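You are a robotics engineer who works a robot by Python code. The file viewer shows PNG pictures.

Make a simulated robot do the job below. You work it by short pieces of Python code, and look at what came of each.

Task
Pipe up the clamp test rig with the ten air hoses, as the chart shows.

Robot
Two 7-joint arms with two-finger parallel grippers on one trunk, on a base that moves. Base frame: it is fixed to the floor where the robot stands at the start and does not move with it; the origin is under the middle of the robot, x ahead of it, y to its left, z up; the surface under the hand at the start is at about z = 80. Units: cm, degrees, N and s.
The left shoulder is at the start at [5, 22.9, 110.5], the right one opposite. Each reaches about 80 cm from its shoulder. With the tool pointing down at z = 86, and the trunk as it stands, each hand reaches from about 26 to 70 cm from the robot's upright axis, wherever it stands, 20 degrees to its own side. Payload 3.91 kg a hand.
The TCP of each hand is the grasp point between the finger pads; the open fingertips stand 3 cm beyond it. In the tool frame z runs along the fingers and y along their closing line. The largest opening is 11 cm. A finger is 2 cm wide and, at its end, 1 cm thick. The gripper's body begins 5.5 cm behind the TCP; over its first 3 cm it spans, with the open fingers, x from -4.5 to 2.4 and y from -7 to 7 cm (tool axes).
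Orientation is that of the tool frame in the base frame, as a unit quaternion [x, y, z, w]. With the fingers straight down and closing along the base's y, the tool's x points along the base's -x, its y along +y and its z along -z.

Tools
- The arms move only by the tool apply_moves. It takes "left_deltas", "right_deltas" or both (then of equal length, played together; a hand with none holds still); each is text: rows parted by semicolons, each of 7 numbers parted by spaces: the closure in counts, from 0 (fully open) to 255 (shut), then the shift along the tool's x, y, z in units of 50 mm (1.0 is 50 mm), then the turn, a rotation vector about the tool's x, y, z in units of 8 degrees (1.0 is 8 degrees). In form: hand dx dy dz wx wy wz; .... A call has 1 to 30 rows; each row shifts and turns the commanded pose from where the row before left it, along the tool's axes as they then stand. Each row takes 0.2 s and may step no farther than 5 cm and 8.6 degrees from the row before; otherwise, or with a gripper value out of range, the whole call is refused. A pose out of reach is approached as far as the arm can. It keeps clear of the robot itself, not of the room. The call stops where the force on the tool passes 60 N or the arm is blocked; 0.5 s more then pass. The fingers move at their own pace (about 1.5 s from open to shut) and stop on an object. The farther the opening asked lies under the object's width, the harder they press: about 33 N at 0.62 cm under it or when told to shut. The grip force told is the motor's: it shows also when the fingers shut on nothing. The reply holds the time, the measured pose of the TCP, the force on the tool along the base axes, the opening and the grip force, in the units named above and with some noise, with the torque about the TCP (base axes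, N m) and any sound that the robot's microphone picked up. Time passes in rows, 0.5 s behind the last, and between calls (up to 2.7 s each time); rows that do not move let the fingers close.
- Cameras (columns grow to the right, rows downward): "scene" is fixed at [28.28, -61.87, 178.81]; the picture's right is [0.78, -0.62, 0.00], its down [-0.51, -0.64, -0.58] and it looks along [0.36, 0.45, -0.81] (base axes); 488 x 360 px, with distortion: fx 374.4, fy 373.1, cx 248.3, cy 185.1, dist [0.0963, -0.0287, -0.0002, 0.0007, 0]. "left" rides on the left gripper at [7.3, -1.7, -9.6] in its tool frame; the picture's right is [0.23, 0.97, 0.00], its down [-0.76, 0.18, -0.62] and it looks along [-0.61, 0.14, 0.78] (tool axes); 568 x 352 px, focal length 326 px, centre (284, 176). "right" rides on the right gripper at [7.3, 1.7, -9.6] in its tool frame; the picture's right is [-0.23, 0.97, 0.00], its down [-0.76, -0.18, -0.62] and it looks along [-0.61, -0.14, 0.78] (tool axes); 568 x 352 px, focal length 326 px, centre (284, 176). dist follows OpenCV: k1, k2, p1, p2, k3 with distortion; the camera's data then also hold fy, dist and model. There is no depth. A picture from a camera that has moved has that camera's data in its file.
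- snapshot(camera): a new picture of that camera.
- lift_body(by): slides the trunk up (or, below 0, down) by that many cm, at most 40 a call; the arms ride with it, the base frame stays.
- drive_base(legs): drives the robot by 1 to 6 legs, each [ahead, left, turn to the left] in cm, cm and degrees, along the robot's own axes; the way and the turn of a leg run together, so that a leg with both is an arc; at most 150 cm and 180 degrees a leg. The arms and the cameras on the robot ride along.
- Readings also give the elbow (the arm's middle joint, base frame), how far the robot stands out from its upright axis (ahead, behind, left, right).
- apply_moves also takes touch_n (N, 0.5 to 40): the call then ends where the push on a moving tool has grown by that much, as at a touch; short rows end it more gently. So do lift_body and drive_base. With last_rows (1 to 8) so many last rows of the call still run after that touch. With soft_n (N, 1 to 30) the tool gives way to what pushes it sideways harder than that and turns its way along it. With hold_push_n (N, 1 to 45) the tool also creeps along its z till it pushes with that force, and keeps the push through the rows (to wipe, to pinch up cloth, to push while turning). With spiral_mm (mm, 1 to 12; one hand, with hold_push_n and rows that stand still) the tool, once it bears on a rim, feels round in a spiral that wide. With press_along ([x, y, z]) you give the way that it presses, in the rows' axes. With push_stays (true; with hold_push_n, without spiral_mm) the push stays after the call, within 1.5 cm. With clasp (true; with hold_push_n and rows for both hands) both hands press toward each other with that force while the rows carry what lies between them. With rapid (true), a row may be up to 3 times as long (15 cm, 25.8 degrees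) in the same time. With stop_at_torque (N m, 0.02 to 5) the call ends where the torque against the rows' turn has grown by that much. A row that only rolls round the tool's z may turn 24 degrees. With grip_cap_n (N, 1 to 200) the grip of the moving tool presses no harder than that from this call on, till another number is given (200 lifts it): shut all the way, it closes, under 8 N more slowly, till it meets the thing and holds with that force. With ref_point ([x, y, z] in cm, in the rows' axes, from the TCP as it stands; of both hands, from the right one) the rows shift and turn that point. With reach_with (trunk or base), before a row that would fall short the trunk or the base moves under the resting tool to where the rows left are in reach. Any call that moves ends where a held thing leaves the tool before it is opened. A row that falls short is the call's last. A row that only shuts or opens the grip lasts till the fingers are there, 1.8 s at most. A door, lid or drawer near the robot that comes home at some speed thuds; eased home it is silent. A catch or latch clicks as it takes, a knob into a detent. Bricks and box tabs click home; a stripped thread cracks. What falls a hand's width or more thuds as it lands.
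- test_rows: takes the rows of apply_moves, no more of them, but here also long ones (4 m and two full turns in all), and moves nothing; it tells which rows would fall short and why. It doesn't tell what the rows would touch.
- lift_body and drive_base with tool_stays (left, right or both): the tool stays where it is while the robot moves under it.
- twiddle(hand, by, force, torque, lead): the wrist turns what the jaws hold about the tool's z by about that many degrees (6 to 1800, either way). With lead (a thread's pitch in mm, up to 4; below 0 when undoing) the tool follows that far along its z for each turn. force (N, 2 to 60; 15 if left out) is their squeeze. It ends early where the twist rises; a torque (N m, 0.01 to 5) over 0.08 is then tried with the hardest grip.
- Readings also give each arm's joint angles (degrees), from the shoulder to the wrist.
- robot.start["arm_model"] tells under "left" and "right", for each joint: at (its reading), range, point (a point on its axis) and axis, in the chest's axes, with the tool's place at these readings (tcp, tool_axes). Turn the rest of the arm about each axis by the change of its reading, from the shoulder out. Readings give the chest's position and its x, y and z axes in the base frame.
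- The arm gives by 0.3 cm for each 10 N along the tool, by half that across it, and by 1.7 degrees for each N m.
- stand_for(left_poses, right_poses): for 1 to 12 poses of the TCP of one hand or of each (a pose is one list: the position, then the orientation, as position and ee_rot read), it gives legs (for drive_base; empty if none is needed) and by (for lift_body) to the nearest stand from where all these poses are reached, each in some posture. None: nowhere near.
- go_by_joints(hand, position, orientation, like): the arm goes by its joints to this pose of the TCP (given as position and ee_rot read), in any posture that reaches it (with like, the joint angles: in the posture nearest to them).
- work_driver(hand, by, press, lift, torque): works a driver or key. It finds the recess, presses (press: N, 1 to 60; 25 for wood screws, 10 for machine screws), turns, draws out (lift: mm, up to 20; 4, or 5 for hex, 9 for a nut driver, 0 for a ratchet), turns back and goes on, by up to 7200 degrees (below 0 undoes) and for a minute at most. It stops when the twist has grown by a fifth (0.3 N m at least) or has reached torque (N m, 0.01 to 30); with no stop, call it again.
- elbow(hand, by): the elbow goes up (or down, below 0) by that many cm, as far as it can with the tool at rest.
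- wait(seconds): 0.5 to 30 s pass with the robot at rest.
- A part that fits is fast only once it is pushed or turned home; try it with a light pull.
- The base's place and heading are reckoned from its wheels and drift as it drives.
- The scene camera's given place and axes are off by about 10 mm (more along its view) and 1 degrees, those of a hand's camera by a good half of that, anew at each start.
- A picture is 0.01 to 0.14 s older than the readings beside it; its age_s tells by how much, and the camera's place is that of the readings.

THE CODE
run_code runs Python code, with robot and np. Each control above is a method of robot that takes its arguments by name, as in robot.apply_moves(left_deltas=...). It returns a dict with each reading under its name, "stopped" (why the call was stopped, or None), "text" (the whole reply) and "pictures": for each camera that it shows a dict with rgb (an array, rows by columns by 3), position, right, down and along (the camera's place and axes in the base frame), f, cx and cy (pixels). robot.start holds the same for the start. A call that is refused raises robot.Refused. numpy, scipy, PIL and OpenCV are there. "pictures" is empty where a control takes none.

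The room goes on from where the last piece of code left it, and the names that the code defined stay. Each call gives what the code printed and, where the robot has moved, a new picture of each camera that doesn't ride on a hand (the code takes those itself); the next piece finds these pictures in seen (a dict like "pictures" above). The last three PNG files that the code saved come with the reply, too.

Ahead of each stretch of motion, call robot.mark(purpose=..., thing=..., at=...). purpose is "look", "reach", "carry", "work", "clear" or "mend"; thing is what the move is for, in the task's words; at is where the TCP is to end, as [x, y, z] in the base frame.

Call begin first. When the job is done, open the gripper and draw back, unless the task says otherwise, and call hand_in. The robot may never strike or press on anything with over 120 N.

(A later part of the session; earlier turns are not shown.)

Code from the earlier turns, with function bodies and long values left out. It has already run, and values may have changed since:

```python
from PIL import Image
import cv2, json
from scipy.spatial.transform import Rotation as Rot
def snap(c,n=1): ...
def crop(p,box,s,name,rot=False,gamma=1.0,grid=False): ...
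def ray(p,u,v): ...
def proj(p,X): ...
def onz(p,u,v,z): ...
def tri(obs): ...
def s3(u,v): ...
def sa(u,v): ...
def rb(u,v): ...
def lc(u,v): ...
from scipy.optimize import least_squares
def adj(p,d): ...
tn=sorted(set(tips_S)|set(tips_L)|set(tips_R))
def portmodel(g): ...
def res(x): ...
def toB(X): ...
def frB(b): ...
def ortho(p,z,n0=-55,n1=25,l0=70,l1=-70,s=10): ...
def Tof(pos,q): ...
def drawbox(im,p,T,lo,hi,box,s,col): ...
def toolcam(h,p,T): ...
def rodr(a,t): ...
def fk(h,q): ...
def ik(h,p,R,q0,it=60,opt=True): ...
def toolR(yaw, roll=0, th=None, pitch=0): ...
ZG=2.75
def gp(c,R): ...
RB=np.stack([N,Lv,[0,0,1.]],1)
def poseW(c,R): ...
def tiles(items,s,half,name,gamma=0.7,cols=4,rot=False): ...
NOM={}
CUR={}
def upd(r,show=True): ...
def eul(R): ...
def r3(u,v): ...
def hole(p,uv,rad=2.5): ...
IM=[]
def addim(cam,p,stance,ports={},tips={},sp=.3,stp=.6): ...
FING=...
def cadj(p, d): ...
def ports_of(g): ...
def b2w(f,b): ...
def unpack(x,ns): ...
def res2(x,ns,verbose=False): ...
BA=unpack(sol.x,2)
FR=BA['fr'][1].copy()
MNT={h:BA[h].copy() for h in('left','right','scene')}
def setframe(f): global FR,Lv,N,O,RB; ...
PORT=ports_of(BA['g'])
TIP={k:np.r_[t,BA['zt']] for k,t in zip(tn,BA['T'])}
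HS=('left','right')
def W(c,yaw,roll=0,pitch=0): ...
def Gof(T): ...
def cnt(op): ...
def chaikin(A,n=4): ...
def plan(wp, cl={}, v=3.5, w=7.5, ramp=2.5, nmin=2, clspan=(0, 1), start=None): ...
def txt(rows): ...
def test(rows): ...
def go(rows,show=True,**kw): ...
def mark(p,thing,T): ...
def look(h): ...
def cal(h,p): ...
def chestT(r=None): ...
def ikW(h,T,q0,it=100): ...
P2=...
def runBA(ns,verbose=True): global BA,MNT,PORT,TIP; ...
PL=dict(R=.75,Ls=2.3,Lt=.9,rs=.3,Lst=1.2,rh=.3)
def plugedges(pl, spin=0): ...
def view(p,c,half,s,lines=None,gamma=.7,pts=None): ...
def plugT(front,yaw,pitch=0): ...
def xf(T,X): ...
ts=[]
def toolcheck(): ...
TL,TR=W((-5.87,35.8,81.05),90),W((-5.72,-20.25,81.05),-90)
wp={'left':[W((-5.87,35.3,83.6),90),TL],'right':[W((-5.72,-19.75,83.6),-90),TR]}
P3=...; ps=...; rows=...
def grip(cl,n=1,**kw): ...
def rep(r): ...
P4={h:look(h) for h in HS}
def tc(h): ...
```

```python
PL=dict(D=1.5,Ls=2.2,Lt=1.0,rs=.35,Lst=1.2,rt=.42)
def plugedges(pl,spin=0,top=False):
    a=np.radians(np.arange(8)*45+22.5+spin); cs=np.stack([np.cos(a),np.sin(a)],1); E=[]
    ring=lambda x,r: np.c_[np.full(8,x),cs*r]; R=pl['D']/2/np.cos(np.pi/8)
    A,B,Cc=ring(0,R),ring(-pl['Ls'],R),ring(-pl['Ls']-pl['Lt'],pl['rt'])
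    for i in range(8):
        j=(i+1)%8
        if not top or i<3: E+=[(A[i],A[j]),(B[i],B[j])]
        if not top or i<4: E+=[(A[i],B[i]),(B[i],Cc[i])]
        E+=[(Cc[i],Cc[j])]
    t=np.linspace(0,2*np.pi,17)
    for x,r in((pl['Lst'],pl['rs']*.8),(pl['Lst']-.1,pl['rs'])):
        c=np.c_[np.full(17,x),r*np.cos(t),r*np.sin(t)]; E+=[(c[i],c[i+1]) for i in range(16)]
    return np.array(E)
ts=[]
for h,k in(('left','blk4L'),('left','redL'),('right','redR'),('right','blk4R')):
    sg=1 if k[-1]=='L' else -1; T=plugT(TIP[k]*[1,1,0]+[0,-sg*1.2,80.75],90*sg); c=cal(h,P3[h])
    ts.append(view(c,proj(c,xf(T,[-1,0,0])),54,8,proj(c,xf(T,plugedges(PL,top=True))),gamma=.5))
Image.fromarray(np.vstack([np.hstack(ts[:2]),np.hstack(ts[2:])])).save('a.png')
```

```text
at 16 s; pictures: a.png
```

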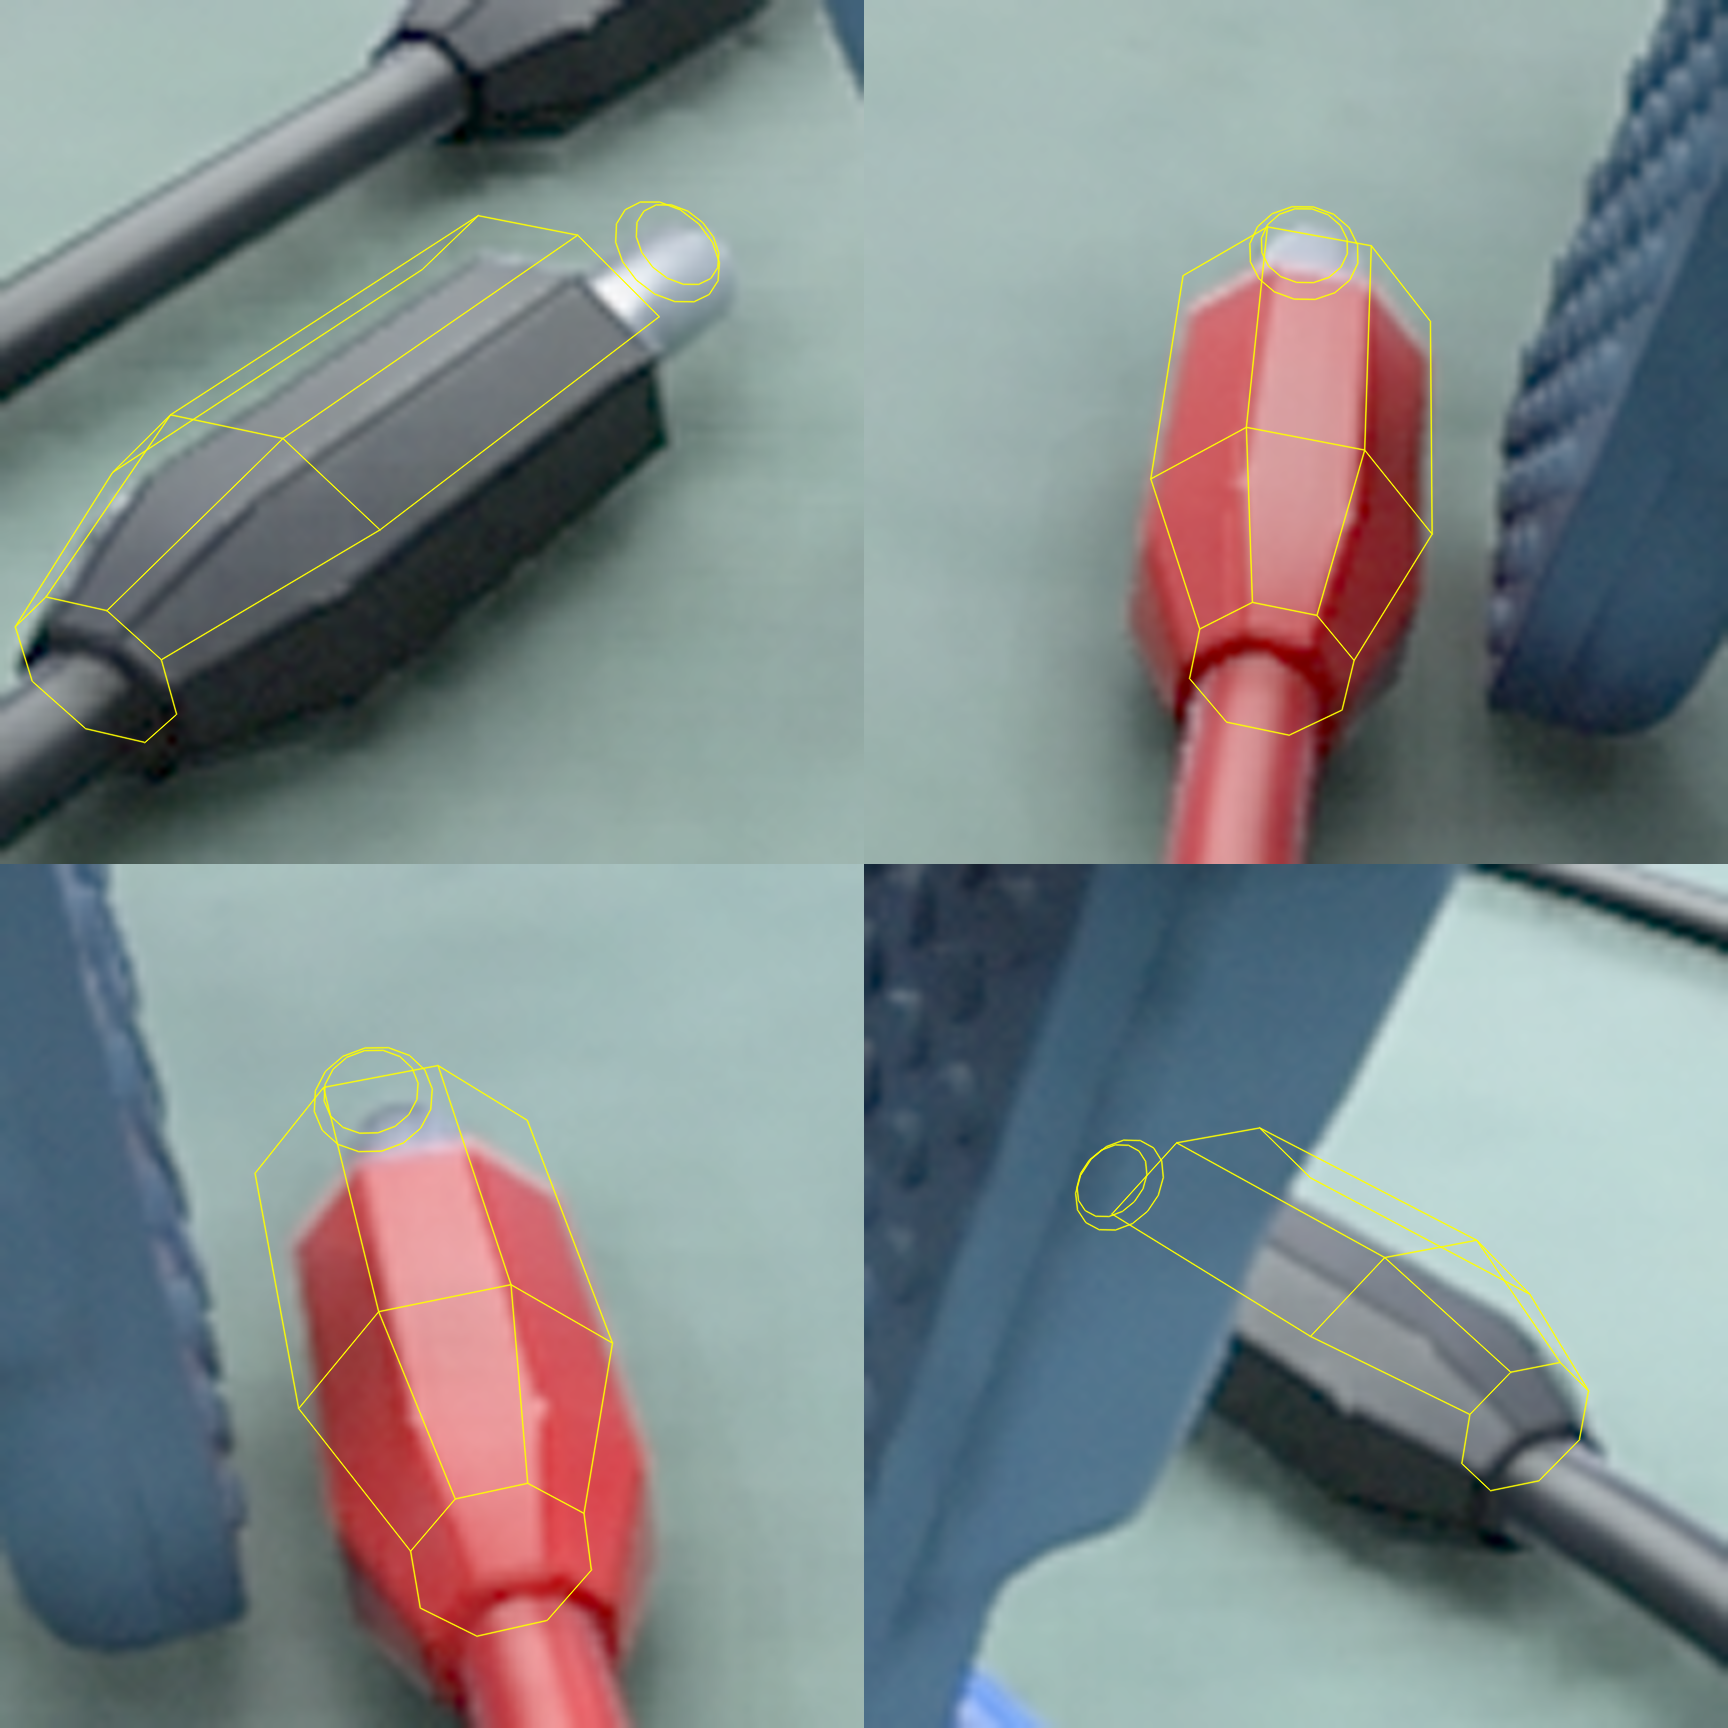

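```python
def untile(c,half,s,xy,off=(0,0)):
    u0,v0=int(round(c[0]))-half,int(round(c[1]))-half; n=2*half*s
    return np.array([u0+(n-1-(xy[0]-off[0])+.5)/s-.5,v0+(n-1-(xy[1]-off[1])+.5)/s-.5])
def vert(pl,nm,spin=0):
    k=int(nm[1]); a=np.radians(k*45+22.5+spin); R=pl['D']/2/np.cos(np.pi/8)
    return np.array([0 if nm[0]=='A' else -pl['Ls'],R*np.cos(a),R*np.sin(a)])
VO=[]
for (h,k,off),vs in zip((('left','blk4L',(0,0)),('left','redL',(864,0)),('right','redR',(0,864))),
   ({'A2':(582,279),'A3':(656,358),'A4':(668,443),'B2':(255,500),'B3':(345,590),'B4':(355,702)},
    {'A1':(1270,268),'A2':(1367,286),'A0':(1190,318),'A3':(1427,360),'B1':(1245,482),'B2':(1355,505)},
    {'A1':(360,1160),'A2':(468,1137),'A0':(297,1250),'A3':(553,1195),'B1':(415,1420),'B2':(540,1405),'B3':(645,1470)})):
    sg=1 if k[-1]=='L' else -1; T=plugT(TIP[k]*[1,1,0]+[0,-sg*1.2,80.75],90*sg); c=cal(h,P3[h]); cc=proj(c,xf(T,[-1,0,0]))
    VO.append((h,{n:untile(cc,54,8,xy,off) for n,xy in vs.items()},np.linalg.inv(CUR[h])@T))
for (h,off),vs in zip((('left',(0,0)),('right',(880,0))),({'A1':(440,287),'A2':(530,307),'A0':(352,345),'B1':(345,492),'B2':(455,520),'B0':(262,545)},{'A1':(1225,302),'A2':(1322,280),'A3':(1408,338),'B1':(1310,548),'B2':(1437,528),'B3':(1535,575)})):
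    VO.append((h,{n:untile(proj(tc(h),[0,0,2.2]),55,8,xy,off) for n,xy in vs.items()},None))
RP=toolR(0).T   # plug frame axes in the tool frame
def inhand(p):
    # p: forward, left, up of the sleeve's front from G; yaw, pitch, spin
    T=np.eye(4); T[:3,:3]=RP@Rot.from_euler('ZYX',[p[3],-p[4],p[5]],degrees=True).as_matrix(); T[:3,3]=np.array([0,0,ZG])+RP@np.array(p[:3]); return T
def f(x):
    pl=dict(D=x[0],Ls=x[1]); r=[]
    for i,(h,vs,T0) in enumerate(VO):
        p=x[2+6*i:8+6*i]
        for n,uv in vs.items(): r+=list((proj(tc(h),xf(inhand(p),vert(pl,n)))-uv)/.4)
        r+=[p[4]/.5,p[5]/1,(p[2]-(x[0]/2-.635))/(.05 if h=='left' else .15)]
        if T0 is None: r+=[p[1]/.05,p[3]/.5]
    return np.array(r)
x0=np.r_[1.45,2.2,[0,7.9,0,0,0,0],[1.2,-2.7,0,0,0,0],[1.2,1.4,0,0,0,0],[1.2,0,0,0,0,0],[1.2,0,0,0,0,0]]
sol=least_squares(f,x0); print(sol.x[:2],sol.x[2:].reshape(-1,6),np.sqrt(np.mean(sol.fun**2)))
PL.update(D=sol.x[0],Ls=sol.x[1],rs=.32,Lst=1.15,Lt=.95)
ts=[]
for i,(h,vs,T0) in enumerate(VO):
    if i==1: continue
    T=inhand(sol.x[2+6*i:8+6*i]); p=(P3 if i<3 else P4)[h]
    ts.append(view(p,proj(tc(h),xf(T,[-1,0,0])),54,8,proj(tc(h),xf(T,plugedges(PL,top=True))),gamma=.5))
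Image.fromarray(np.vstack([np.hstack(ts[:2]),np.hstack(ts[2:])])).save('a.png')
IH={'left':sol.x[20:26].copy(),'right':sol.x[26:32].copy()}
```

```text
[1.43 2.33] [[-1.67  7.79  0.12 -1.17 -0.11  1.56]
 [ 1.14 -2.64  0.04 -0.7  -0.57 -0.45]
 [ 0.79  1.3   0.15 -1.49  0.31  0.58]
 [ 0.89 -0.01  0.08 -0.07 -0.53  0.17]
 [ 0.89 -0.05  0.01 -1.06 -0.25 -0.25]] 1.1521136403718872
at 16 s; pictures: a.png
```

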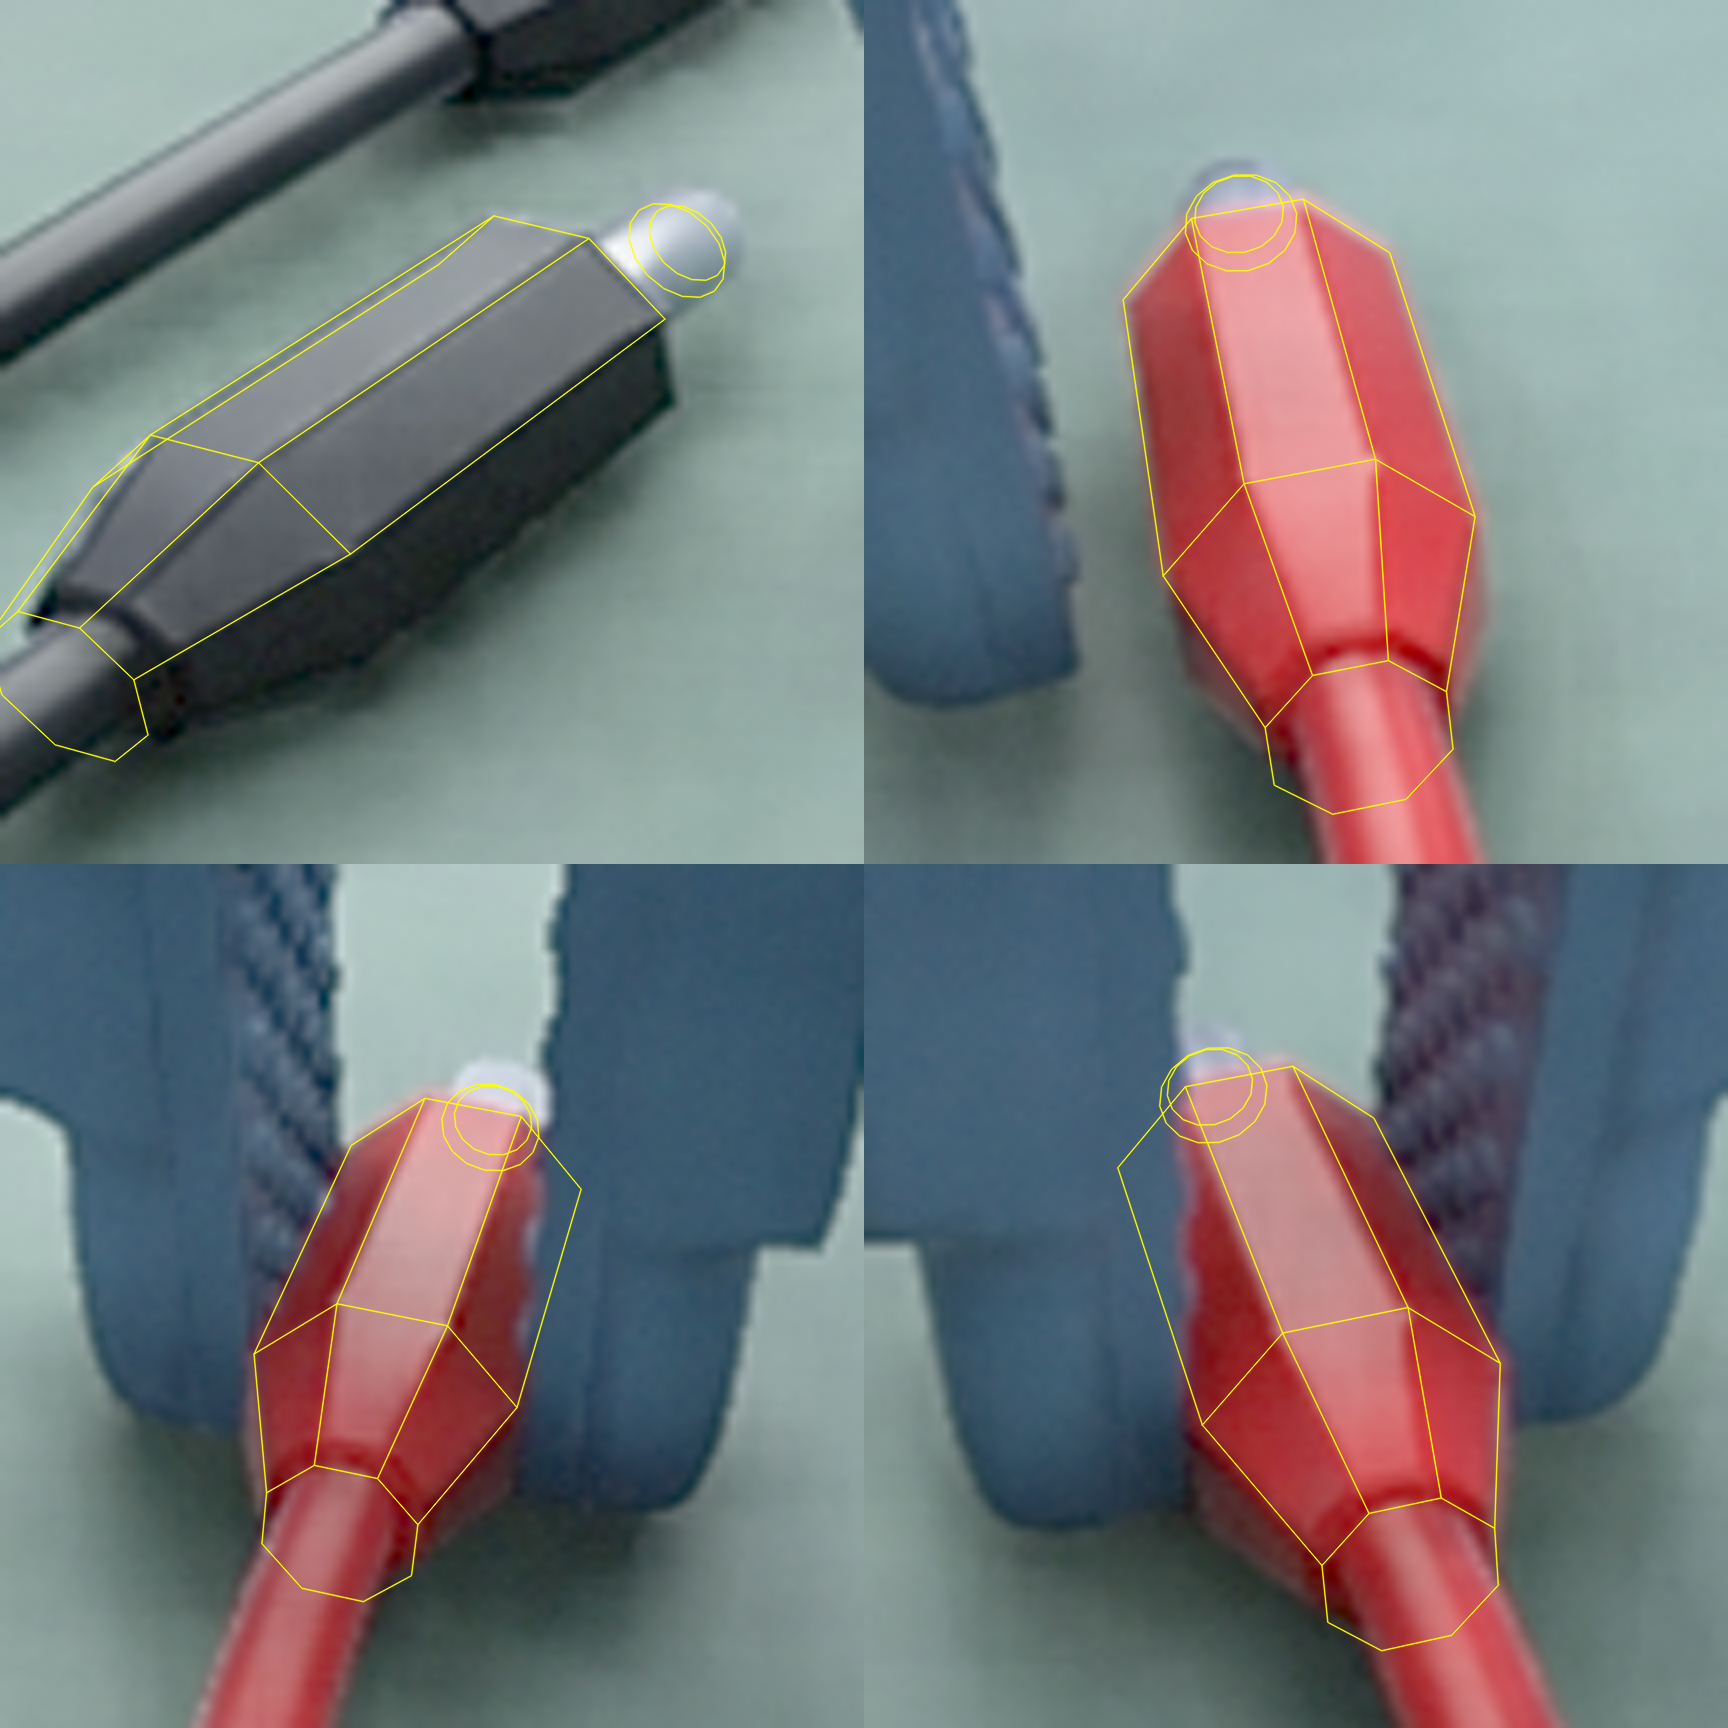

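```python
PL.update(D=1.42,Ls=2.3,Lt=.82,rs=.33,Lst=1.38,rt=.44)
for k in PORT: print(k,PORT[k],end='; ')
print()
def pre(h,port,roll=0,gap=1.8):
    sg=1 if h=='left' else -1; R=toolR(0,roll)
    c=PORT[port]+[-(IH[h][0]+PL['Lst']+gap),0,0]-sg*0.4*R[:,1]
    return W(c,0,roll)
TL,TR=pre('left','SUP'),pre('right','IN')
wp={'left':[W((-7.5,35.3,86),86),W((-12,37.5,93),50),W((-10,41.5,87),5),TL],'right':[W((-7.5,-18.3,86),-86),W((-12,-4,93),-50),W((-10,10,87),-5),TR]}
rows,ps=plan(wp,v=3.0)
for a,b in zip(ps['left'],ps['right']): print(Gof(a),eul(a[:3,:3])[0].round(),Gof(b),np.linalg.norm(Gof(a)-Gof(b)).round(1))
if test(rows):
    mark('carry','red hose',TL)
    r=go(rows); toolcheck()
    P5={h:look(h) for h in HS}
    for h in HS: crop(P5[h],(0,0,568,352),3,h+'.png',rot=True,gamma=.85)
```

```text
SUP [ 0.   41.98 84.34]; A_O [ 0.   31.   89.64]; A_S [ 0.   31.   84.34]; B_O [ 0.   20.49 89.64]; B_S [ 0.   20.49 84.34]; IN [ 0.   10.45 84.34]; V1O [ 0.    6.27 84.34]; V2O [ 0.    2.09 84.34]; V3O [ 0.   -2.09 84.34]; V4O [ 0.   -6.27 84.34]; EXH [  0.   -10.45  84.34]; V1S [ 0.    6.27 89.05]; V2S [ 0.    2.09 89.05]; V3S [ 0.   -2.09 89.05]; V4S [ 0.   -6.27 89.05]; C_O [  0.   -20.51  89.64]; C_S [  0.   -20.51  84.34]; D_O [  0.   -31.01  89.64]; D_S [  0.   -31.01  84.34]; MUF [  0.   -42.01  84.34]; 
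[-5.89 35.71 81.19] 90.0 [ -5.82 -19.9   81.16] 55.6
[-6.4  35.58 82.71] 88.0 [ -6.35 -19.38  82.69] 55.0
[-7.27 35.52 85.  ] 85.0 [ -7.25 -18.04  84.99] 53.6
[-8.12 35.72 86.75] 80.0 [ -8.11 -16.    86.74] 51.7
[-8.93 36.02 88.17] 74.0 [ -8.93 -13.69  88.17] 49.7
[-9.71 36.38 89.44] 68.0 [ -9.71 -11.28  89.44] 47.7
[-10.41  36.79  90.49] 62.0 [-10.41  -8.75  90.49] 45.5
[-10.93  37.28  91.16] 55.0 [-10.93  -6.14  91.16] 43.4
[-11.22  37.81  91.39] 48.0 [-11.22  -3.63  91.39] 41.4
[-11.31  38.38  91.22] 41.0 [-11.31  -1.22  91.22] 39.6
[-11.21  38.97  90.7 ] 34.0 [-11.21   1.09  90.7 ] 37.9
[-10.95  39.59  89.86] 26.0 [-10.95   3.33  89.86] 36.3
[-10.53  40.22  88.88] 19.0 [-10.53   5.51  88.88] 34.7
[-9.84 40.82 87.8 ] 12.0 [-9.84  7.67 87.8 ] 33.1
[-8.46 41.35 86.52] 6.0 [-8.46  9.65 86.52] 31.7
[-6.12 41.55 85.26] 2.0 [-6.12 10.54 85.26] 31.0
[-4.58 41.57 84.57] 0.0 [-4.59 10.77 84.57] 30.8
[-4.07 41.58 84.34] -0.0 [-4.07 10.85 84.34] 30.7
rows 18 every row is in reach
t 19.5 stopped None base [21.37, 13.4, -22.1] chest z 110.5
  left G [-4.04 41.64 84.29] ypr [-0.   0.1 -0.2] F [-0.84  0.74  0.6 ] open 1.39 32.9 q [ 102   36 -121   78  -94   50 -134]
  right G [-4.16 10.8  84.46] ypr [ 0.1 -0.2 -0.2] F [-0.24 -0.74  0.  ] open 1.37 32.5 q [  95   13 -111   69 -100   60 -118]
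left [-0.17 -0.15 -0.06]
right [ 0.06 -0.05  0.17]
at 20 s; pictures: scene, left.png, right.png
```

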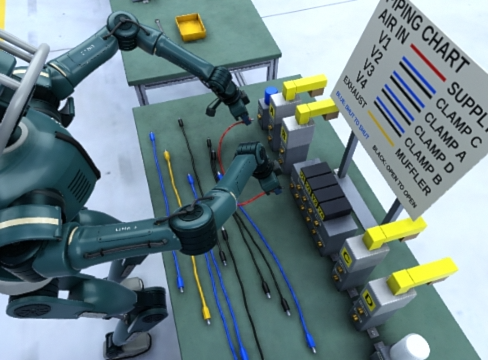

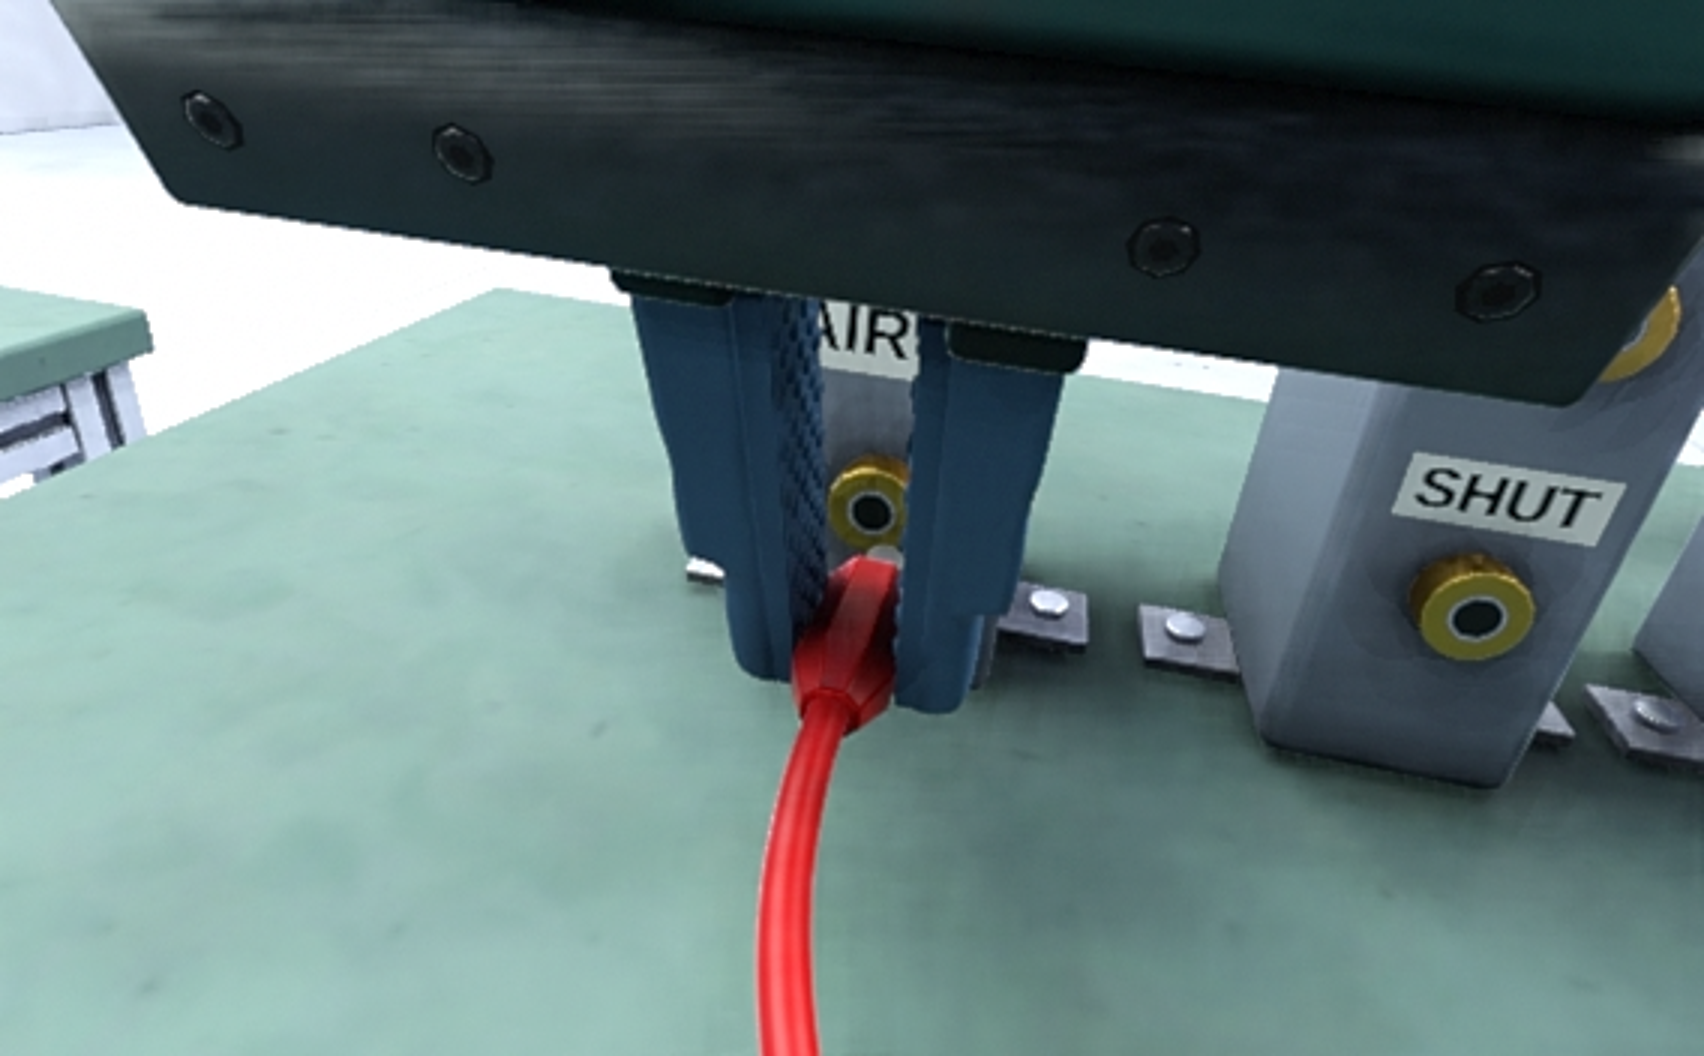

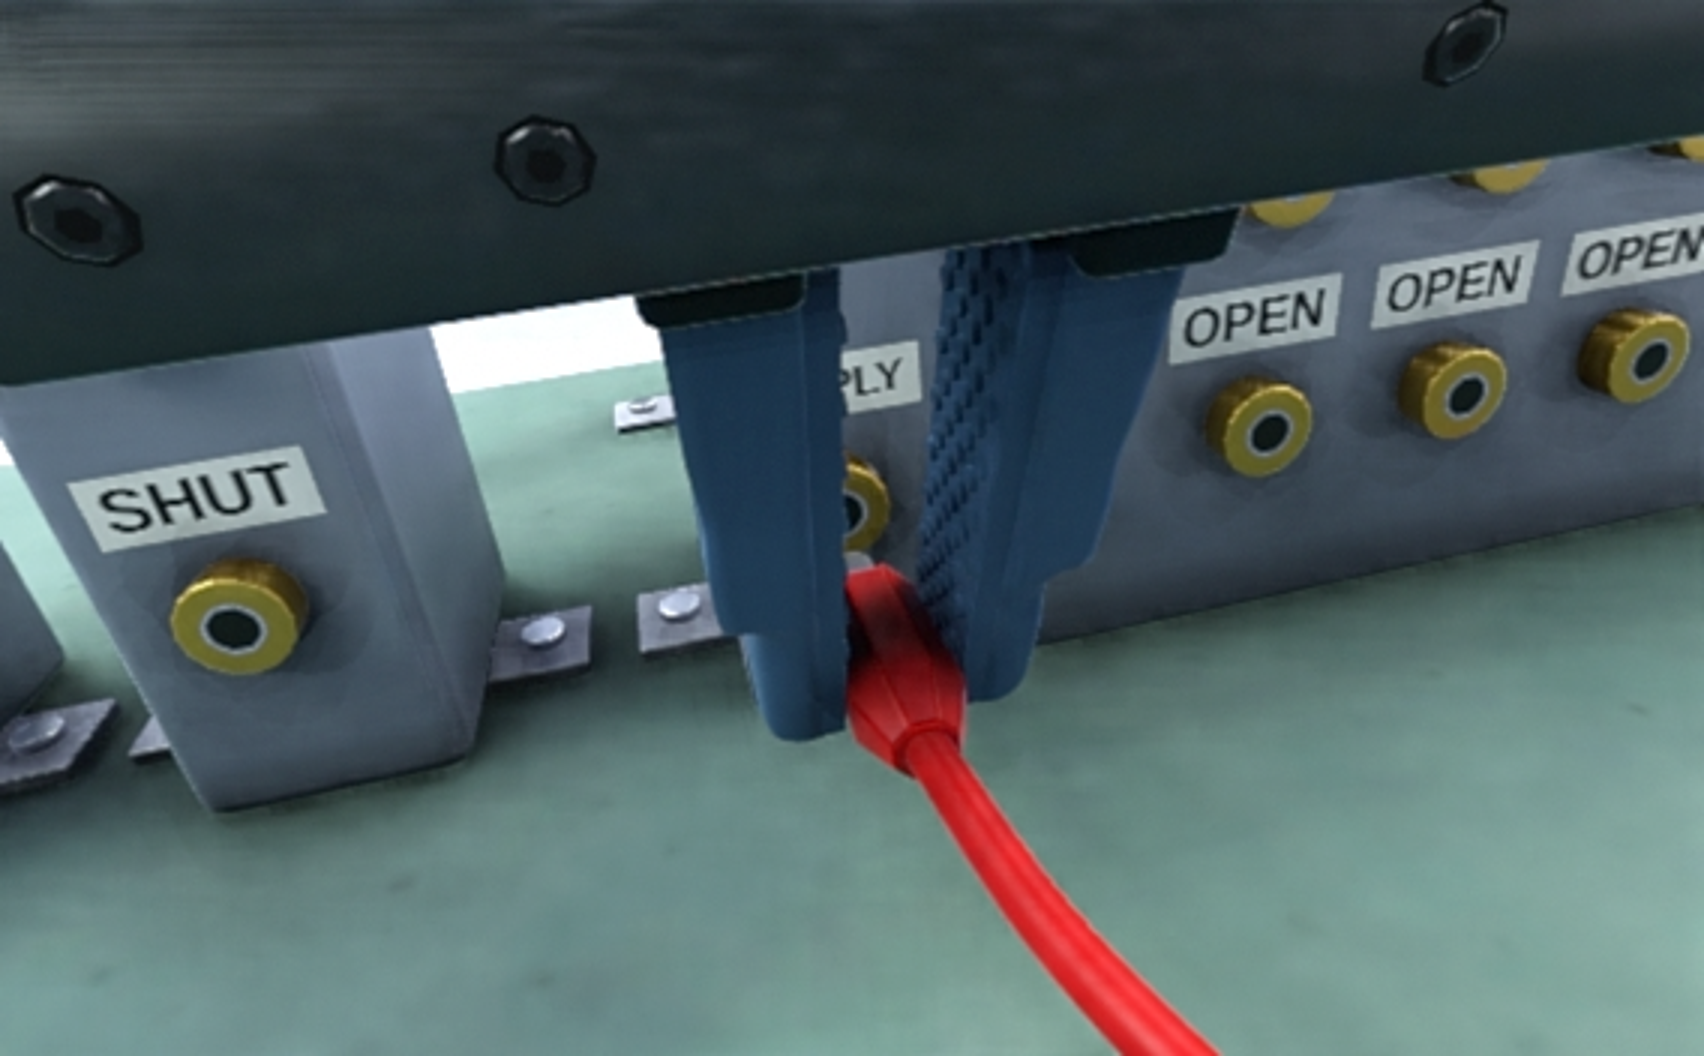

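```python
def rect(c,k,half=1.6,res=.02):
    g=np.arange(-half,half+1e-9,res); A,B=np.meshgrid(-g,-g)   # columns: -l, rows: -z
    X=b2w(FR,PORT[k]+np.stack([0*A,A,B],-1)); uv=proj(c,X).astype(np.float32)
    return cv2.remap(c['rgb'],uv[...,0],uv[...,1],cv2.INTER_CUBIC)
_g=np.arange(-.7,.7+1e-9,.02); _r=np.hypot(*np.meshgrid(_g,_g))
def ringscore(im):
    f=im.astype(np.float32); b=f[...,2]; y=f[...,0]-f[...,2]
    K=lambda a,b_: (((_r>=a)&(_r<b_))/((_r>=a)&(_r<b_)).sum()).astype(np.float32)
    F=lambda x,k: cv2.filter2D(x,-1,k)
    lum=f.mean(2)
    return F(b,K(.34,.43))-.5*F(b,K(.2,.3))-.5*F(b,K(.48,.58))+.25*(F(y,K(.48,.68))-F(y,K(0,.4)))+.25*(F(lum,K(.34,.43))-F(lum,K(.15,.3)))
def findports(h,p,keys,name=None,half=1.6):
    c=cal(h,p); out={}; ts=[]
    for k in keys:
        im=rect(c,k,half); s=ringscore(im); m=30; ss=s[m:-m,m:-m]; j,i=np.unravel_index(ss.argmax(),ss.shape); j+=m;i+=m
        d=np.array([0,half-i*.02,half-j*.02]); out[k]=proj(c,b2w(FR,PORT[k]+d))
        im=cv2.resize((255*(im/255.)**.7).astype(np.uint8),None,fx=2,fy=2); cv2.circle(im,(2*i+1,2*j+1),int(.385*100),(255,0,255),1); cv2.circle(im,(2*i+1,2*j+1),int(.9*100),(255,0,255),1)
        cv2.putText(im,'%s %.0f'%(k,ss.max()),(4,16),0,.55,(255,0,0),2); ts.append(im); print(' ',h,k,'offset l,z',d[1:],'score',round(float(ss.max())))
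    return out,np.hstack(ts)
def stack(ims,name):
    w=max(i.shape[1] for i in ims); Image.fromarray(np.vstack([np.pad(i,((0,0),(0,w-i.shape[1]),(0,0))) for i in ims])).save(name)
oL,a=findports('left',P5['left'],['SUP','A_S']); oR,b=findports('right',P5['right'],['B_S','IN','V1O','V2O','V3O'])
stack([a,b],'a.png')
def showin(P,name='b.png'):
    ts=[]
    for h in P:
        T=inhand(IH[h]); ts.append(view(P[h],proj(tc(h),xf(T,[-.5,0,0])),50,8,proj(tc(h),xf(T,plugedges(PL,top=True))),gamma=.55))
    Image.fromarray(np.hstack(ts)).save(name)
showin(P5)
```

```text
left SUP offset l,z [0.06 0.14] score 54
  left A_S offset l,z [0.14 0.12] score 65
  right B_S offset l,z [0.04 0.  ] score 81
  right IN offset l,z [0.   0.02] score 38
  right V1O offset l,z [-0.96  0.86] score 5
  right V2O offset l,z [0.2  0.04] score 68
  right V3O offset l,z [0.24 0.04] score 74
at 20 s; pictures: a.png, b.png
```

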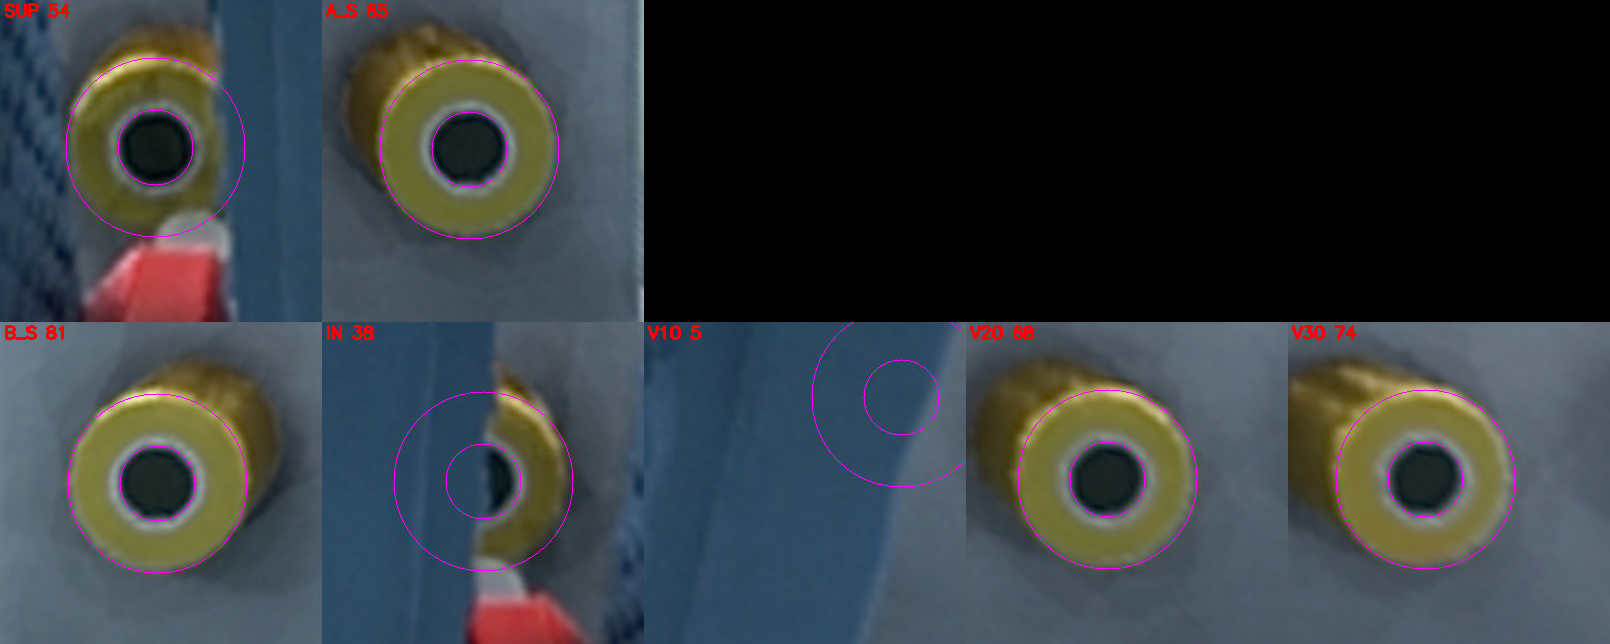

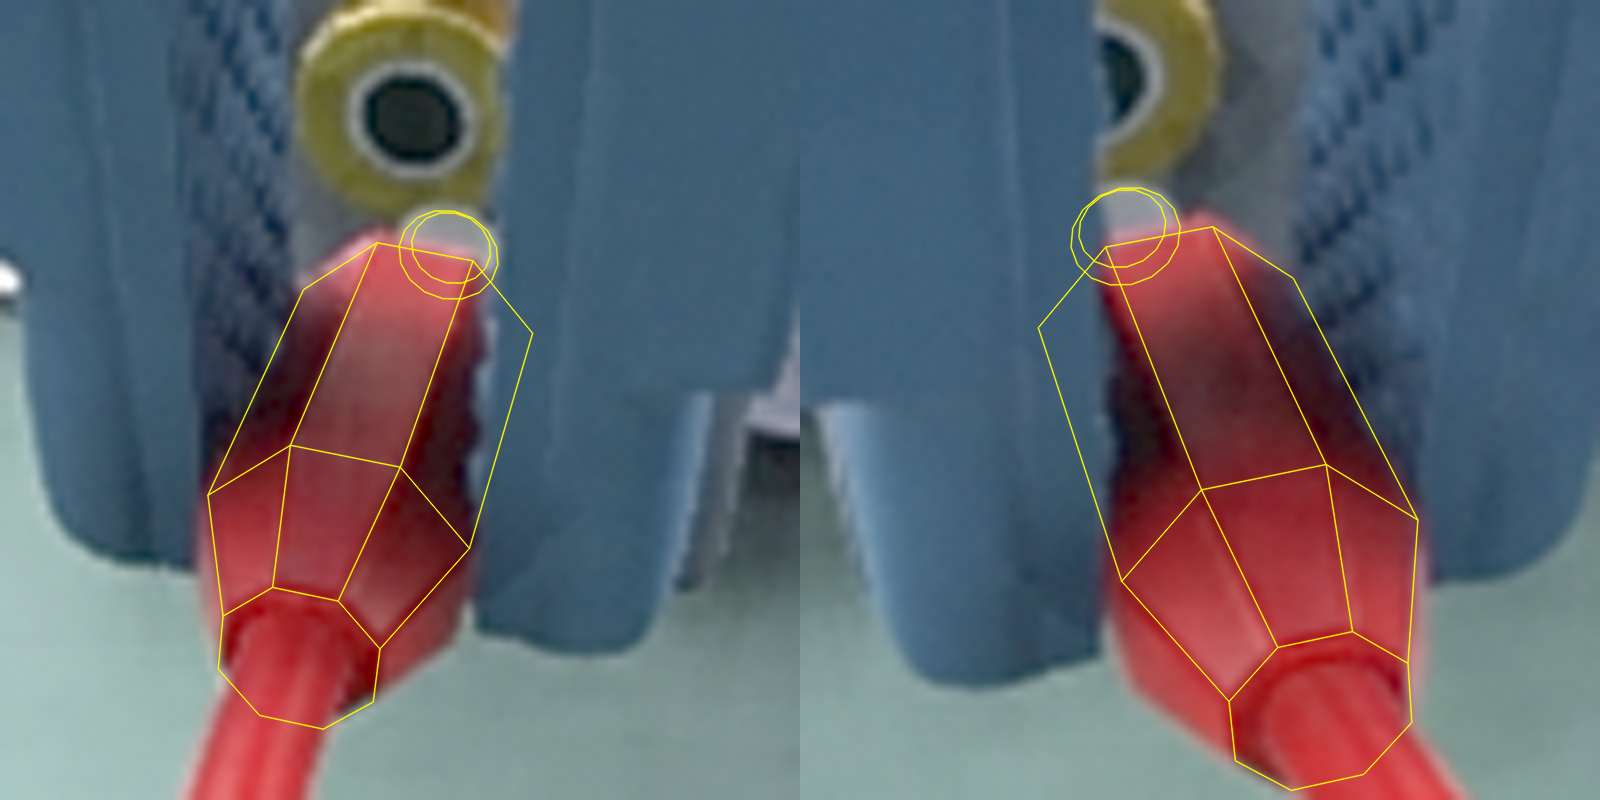

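```python
def ringscore(im):
    f=im.astype(np.float32); b=f[...,2]; y=f[...,0]-f[...,2]
    K=lambda a,b_: (((_r>=a)&(_r<b_))/((_r>=a)&(_r<b_)).sum()).astype(np.float32)
    F=lambda x,k: cv2.filter2D(x,-1,k); lum=f.mean(2)
    return F(b,K(.38,.47))-.5*F(b,K(.24,.34))-.5*F(b,K(.51,.61))+.25*(F(y,K(.51,.7))-F(y,K(0,.44)))+.25*(F(lum,K(.38,.47))-F(lum,K(.2,.34)))
oL,a=findports('left',P5['left'],['SUP','A_S']); oR,b=findports('right',P5['right'],['B_S','IN','V2O','V3O','V4O'])
oR.pop('IN')
addim('left',P5['left'],1,oL,{},.25); addim('right',P5['right'],1,oR,{},.25)
runBA(2,False)
from scipy.optimize import minimize
from scipy.ndimage import map_coordinates, gaussian_filter
def samples(h,pl):
    a=np.radians(np.arange(8)*45+22.5); cs=np.stack([np.cos(a),np.sin(a)],1); R=pl['D']/2/np.cos(np.pi/8)
    ring=lambda x,r: np.c_[np.full(8,x),cs*r]
    A,B,Cc=ring(0,R),ring(-pl['Ls'],R),ring(-pl['Ls']-pl['Lt'],pl['rt']); E=[]
    for i in(0,1,2): E.append((A[i],A[i+1],6,1.5))
    for i in(1,2): E+=[(A[i],B[i],8,.7),(B[i],Cc[i],4,.7)]
    for i in(0,1,2): E.append((Cc[i],Cc[i+1],4,1.2))
    for i in((4,) if h=='left' else (7,)): E.append((B[i+(1 if h=='left' else -1)],Cc[i+(1 if h=='left' else -1)],5,1.))
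    t=np.radians(np.linspace(30,150,9)); c=np.c_[np.full(9,pl['Lst']-.08),pl['rs']*np.cos(t),pl['rs']*np.sin(t)]
    for i in range(8): E.append((c[i],c[i+1],1,2.))
    P=[];D=[];Wt=[]
    for p,q,n,w in E:
        for s in (np.arange(n)+.5)/n: P.append(p+(q-p)*s); D.append((q-p)/np.linalg.norm(q-p)); Wt.append(w)
    return np.array(P),np.array(D),np.array(Wt)
def edgefit(h,p,p0,up0,sig=(.25,.03,.05,.8,3.,1.5),held=True,seeds=None,cam=None):
    c=cam or tc(h); P,D,Wt=samples(h,PL); lab=cv2.cvtColor((255*(p['rgb']/255.)**.7).astype(np.uint8),cv2.COLOR_RGB2LAB).astype(np.float32)
    G={}
    for s in(1.5,.7): G[s]=[[gaussian_filter(lab[...,k],s,order=o)*s for k in range(3)] for o in((0,1),(1,0))]
    X=xf(inhand(p0),P); o=c['position']; vis=np.ones(len(P),bool)
    if held:
        t=(1-o[0])/(X[:,0]-o[0]); Y=o+(X-o)*t[:,None]; vis=~((t<1)&(np.abs(Y[:,1])>.55)&(Y[:,2]<3.05))
    P,D,Wt=P[vis],D[vis],Wt[vis]
    def cost(q,s):
        T=inhand(q); uv=proj(c,xf(T,P)); d=proj(c,xf(T,P+.01*D))-uv; d/=np.linalg.norm(d,axis=1)[:,None]; co=[uv[:,1],uv[:,0]]
        g=np.sqrt(sum((map_coordinates(G[s][0][k],co,order=1)*d[:,1]-map_coordinates(G[s][1][k],co,order=1)*d[:,0])**2 for k in range(3)))
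        upc=q[2]-(q[0]+.25)*np.sin(np.radians(q[4]))
        pr=((q[0]-p0[0])/sig[0])**2+((q[1]-p0[1])/sig[1])**2+((upc-up0)/sig[2])**2+((q[3]-p0[3])/sig[3])**2+(q[4]/sig[4])**2+((q[5])/sig[5])**2
        return -(Wt*np.log1p(g/2)).sum()*1.5+.5*pr
    best=None; sc=np.array([.1,.05,.05,1,1.5,1])
    for dq in (seeds if seeds is not None else [(0,0),(.2,0),(-.2,0),(0,3),(.15,3),(-.15,3)]):
        q=np.array(p0,float); q[0]+=dq[0]; q[4]+=dq[1]
        if len(dq)>2: q[1]+=dq[2]
        for s in(1.5,.7):
            r=minimize(lambda z:cost(q+z*sc,s),np.zeros(6),method='Nelder-Mead',options=dict(initial_simplex=np.vstack([np.zeros(6),np.eye(6)*.6]),xatol=.02,fatol=.01,maxfev=500)); q=q+r.x*sc
        if best is None or r.fun<best[0]: best=(r.fun,q)
    return best[1],best[0]
UP={'left':.07,'right':.07}
for nm,P in(('a.png',P4),('b.png',P5)):
    for h in HS:
        IH[h],c=edgefit(h,P[h],[.85,0,.07,0,0,0],UP[h]); print(h,IH[h],round(c,1),'tip',RP.T@(xf(inhand(IH[h]),[PL['Lst'],0,0])-[0,0,ZG]))
    showin(P,nm)
```

```text
left SUP offset l,z [0.06 0.12] score 73
  left A_S offset l,z [0.14 0.12] score 95
  right B_S offset l,z [0.04 0.  ] score 116
  right IN offset l,z [0.04 0.02] score 36
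  right V2O offset l,z [0.2  0.04] score 89
  right V3O offset l,z [0.24 0.04] score 91
  right V4O offset l,z [0.28 0.04] score 79
left [ 0.2  -0.22 -1.01 -0.24 -0.23  0.18] +- [0.03 0.06 0.07 0.09 0.09 0.06]
right [ 0.45 -0.18  0.7  -0.21 -0.05  0.42] +- [0.03 0.06 0.06 0.09 0.08 0.05]
g [ 84.35   5.31   4.71   4.18  42.01  31.03  20.5  -20.53 -31.04 -42.04] +- [0.08 0.02 0.03 0.01 0.07 0.05 0.04 0.04 0.05 0.08]
zt [80.63] +- [0.1]
fw [0.98 2.95] +- [0.02 0.07]
fr [[ 77.41 -27.48  -0.37]
 [ 77.27 -27.8   -0.38]] +- [[0.1  0.09 0.  ]
 [0.05 0.06 0.  ]]
[-21.29 -21.87] [[ 0.05 -0.12  0.01]
 [ 0.05  0.04 -0.02]
 [-0.05  0.   -0.07]
 [-0.08 -0.04  0.03]]
left [ 1.    0.01  0.07  0.21 -0.48  0.04] -172.7 tip [2.38 0.01 0.06]
right [ 0.9  -0.    0.07 -0.7   0.5  -0.04] -128.7 tip [ 2.28 -0.02  0.08]
left [ 0.92 -0.    0.13  0.72 -0.39 -0.59] -170.7 tip [2.3  0.02 0.12]
right [ 0.85  0.01  0.13 -0.59  0.41  1.58] -114.3 tip [2.23 0.   0.14]
at 20 s; pictures: a.png, b.png
```

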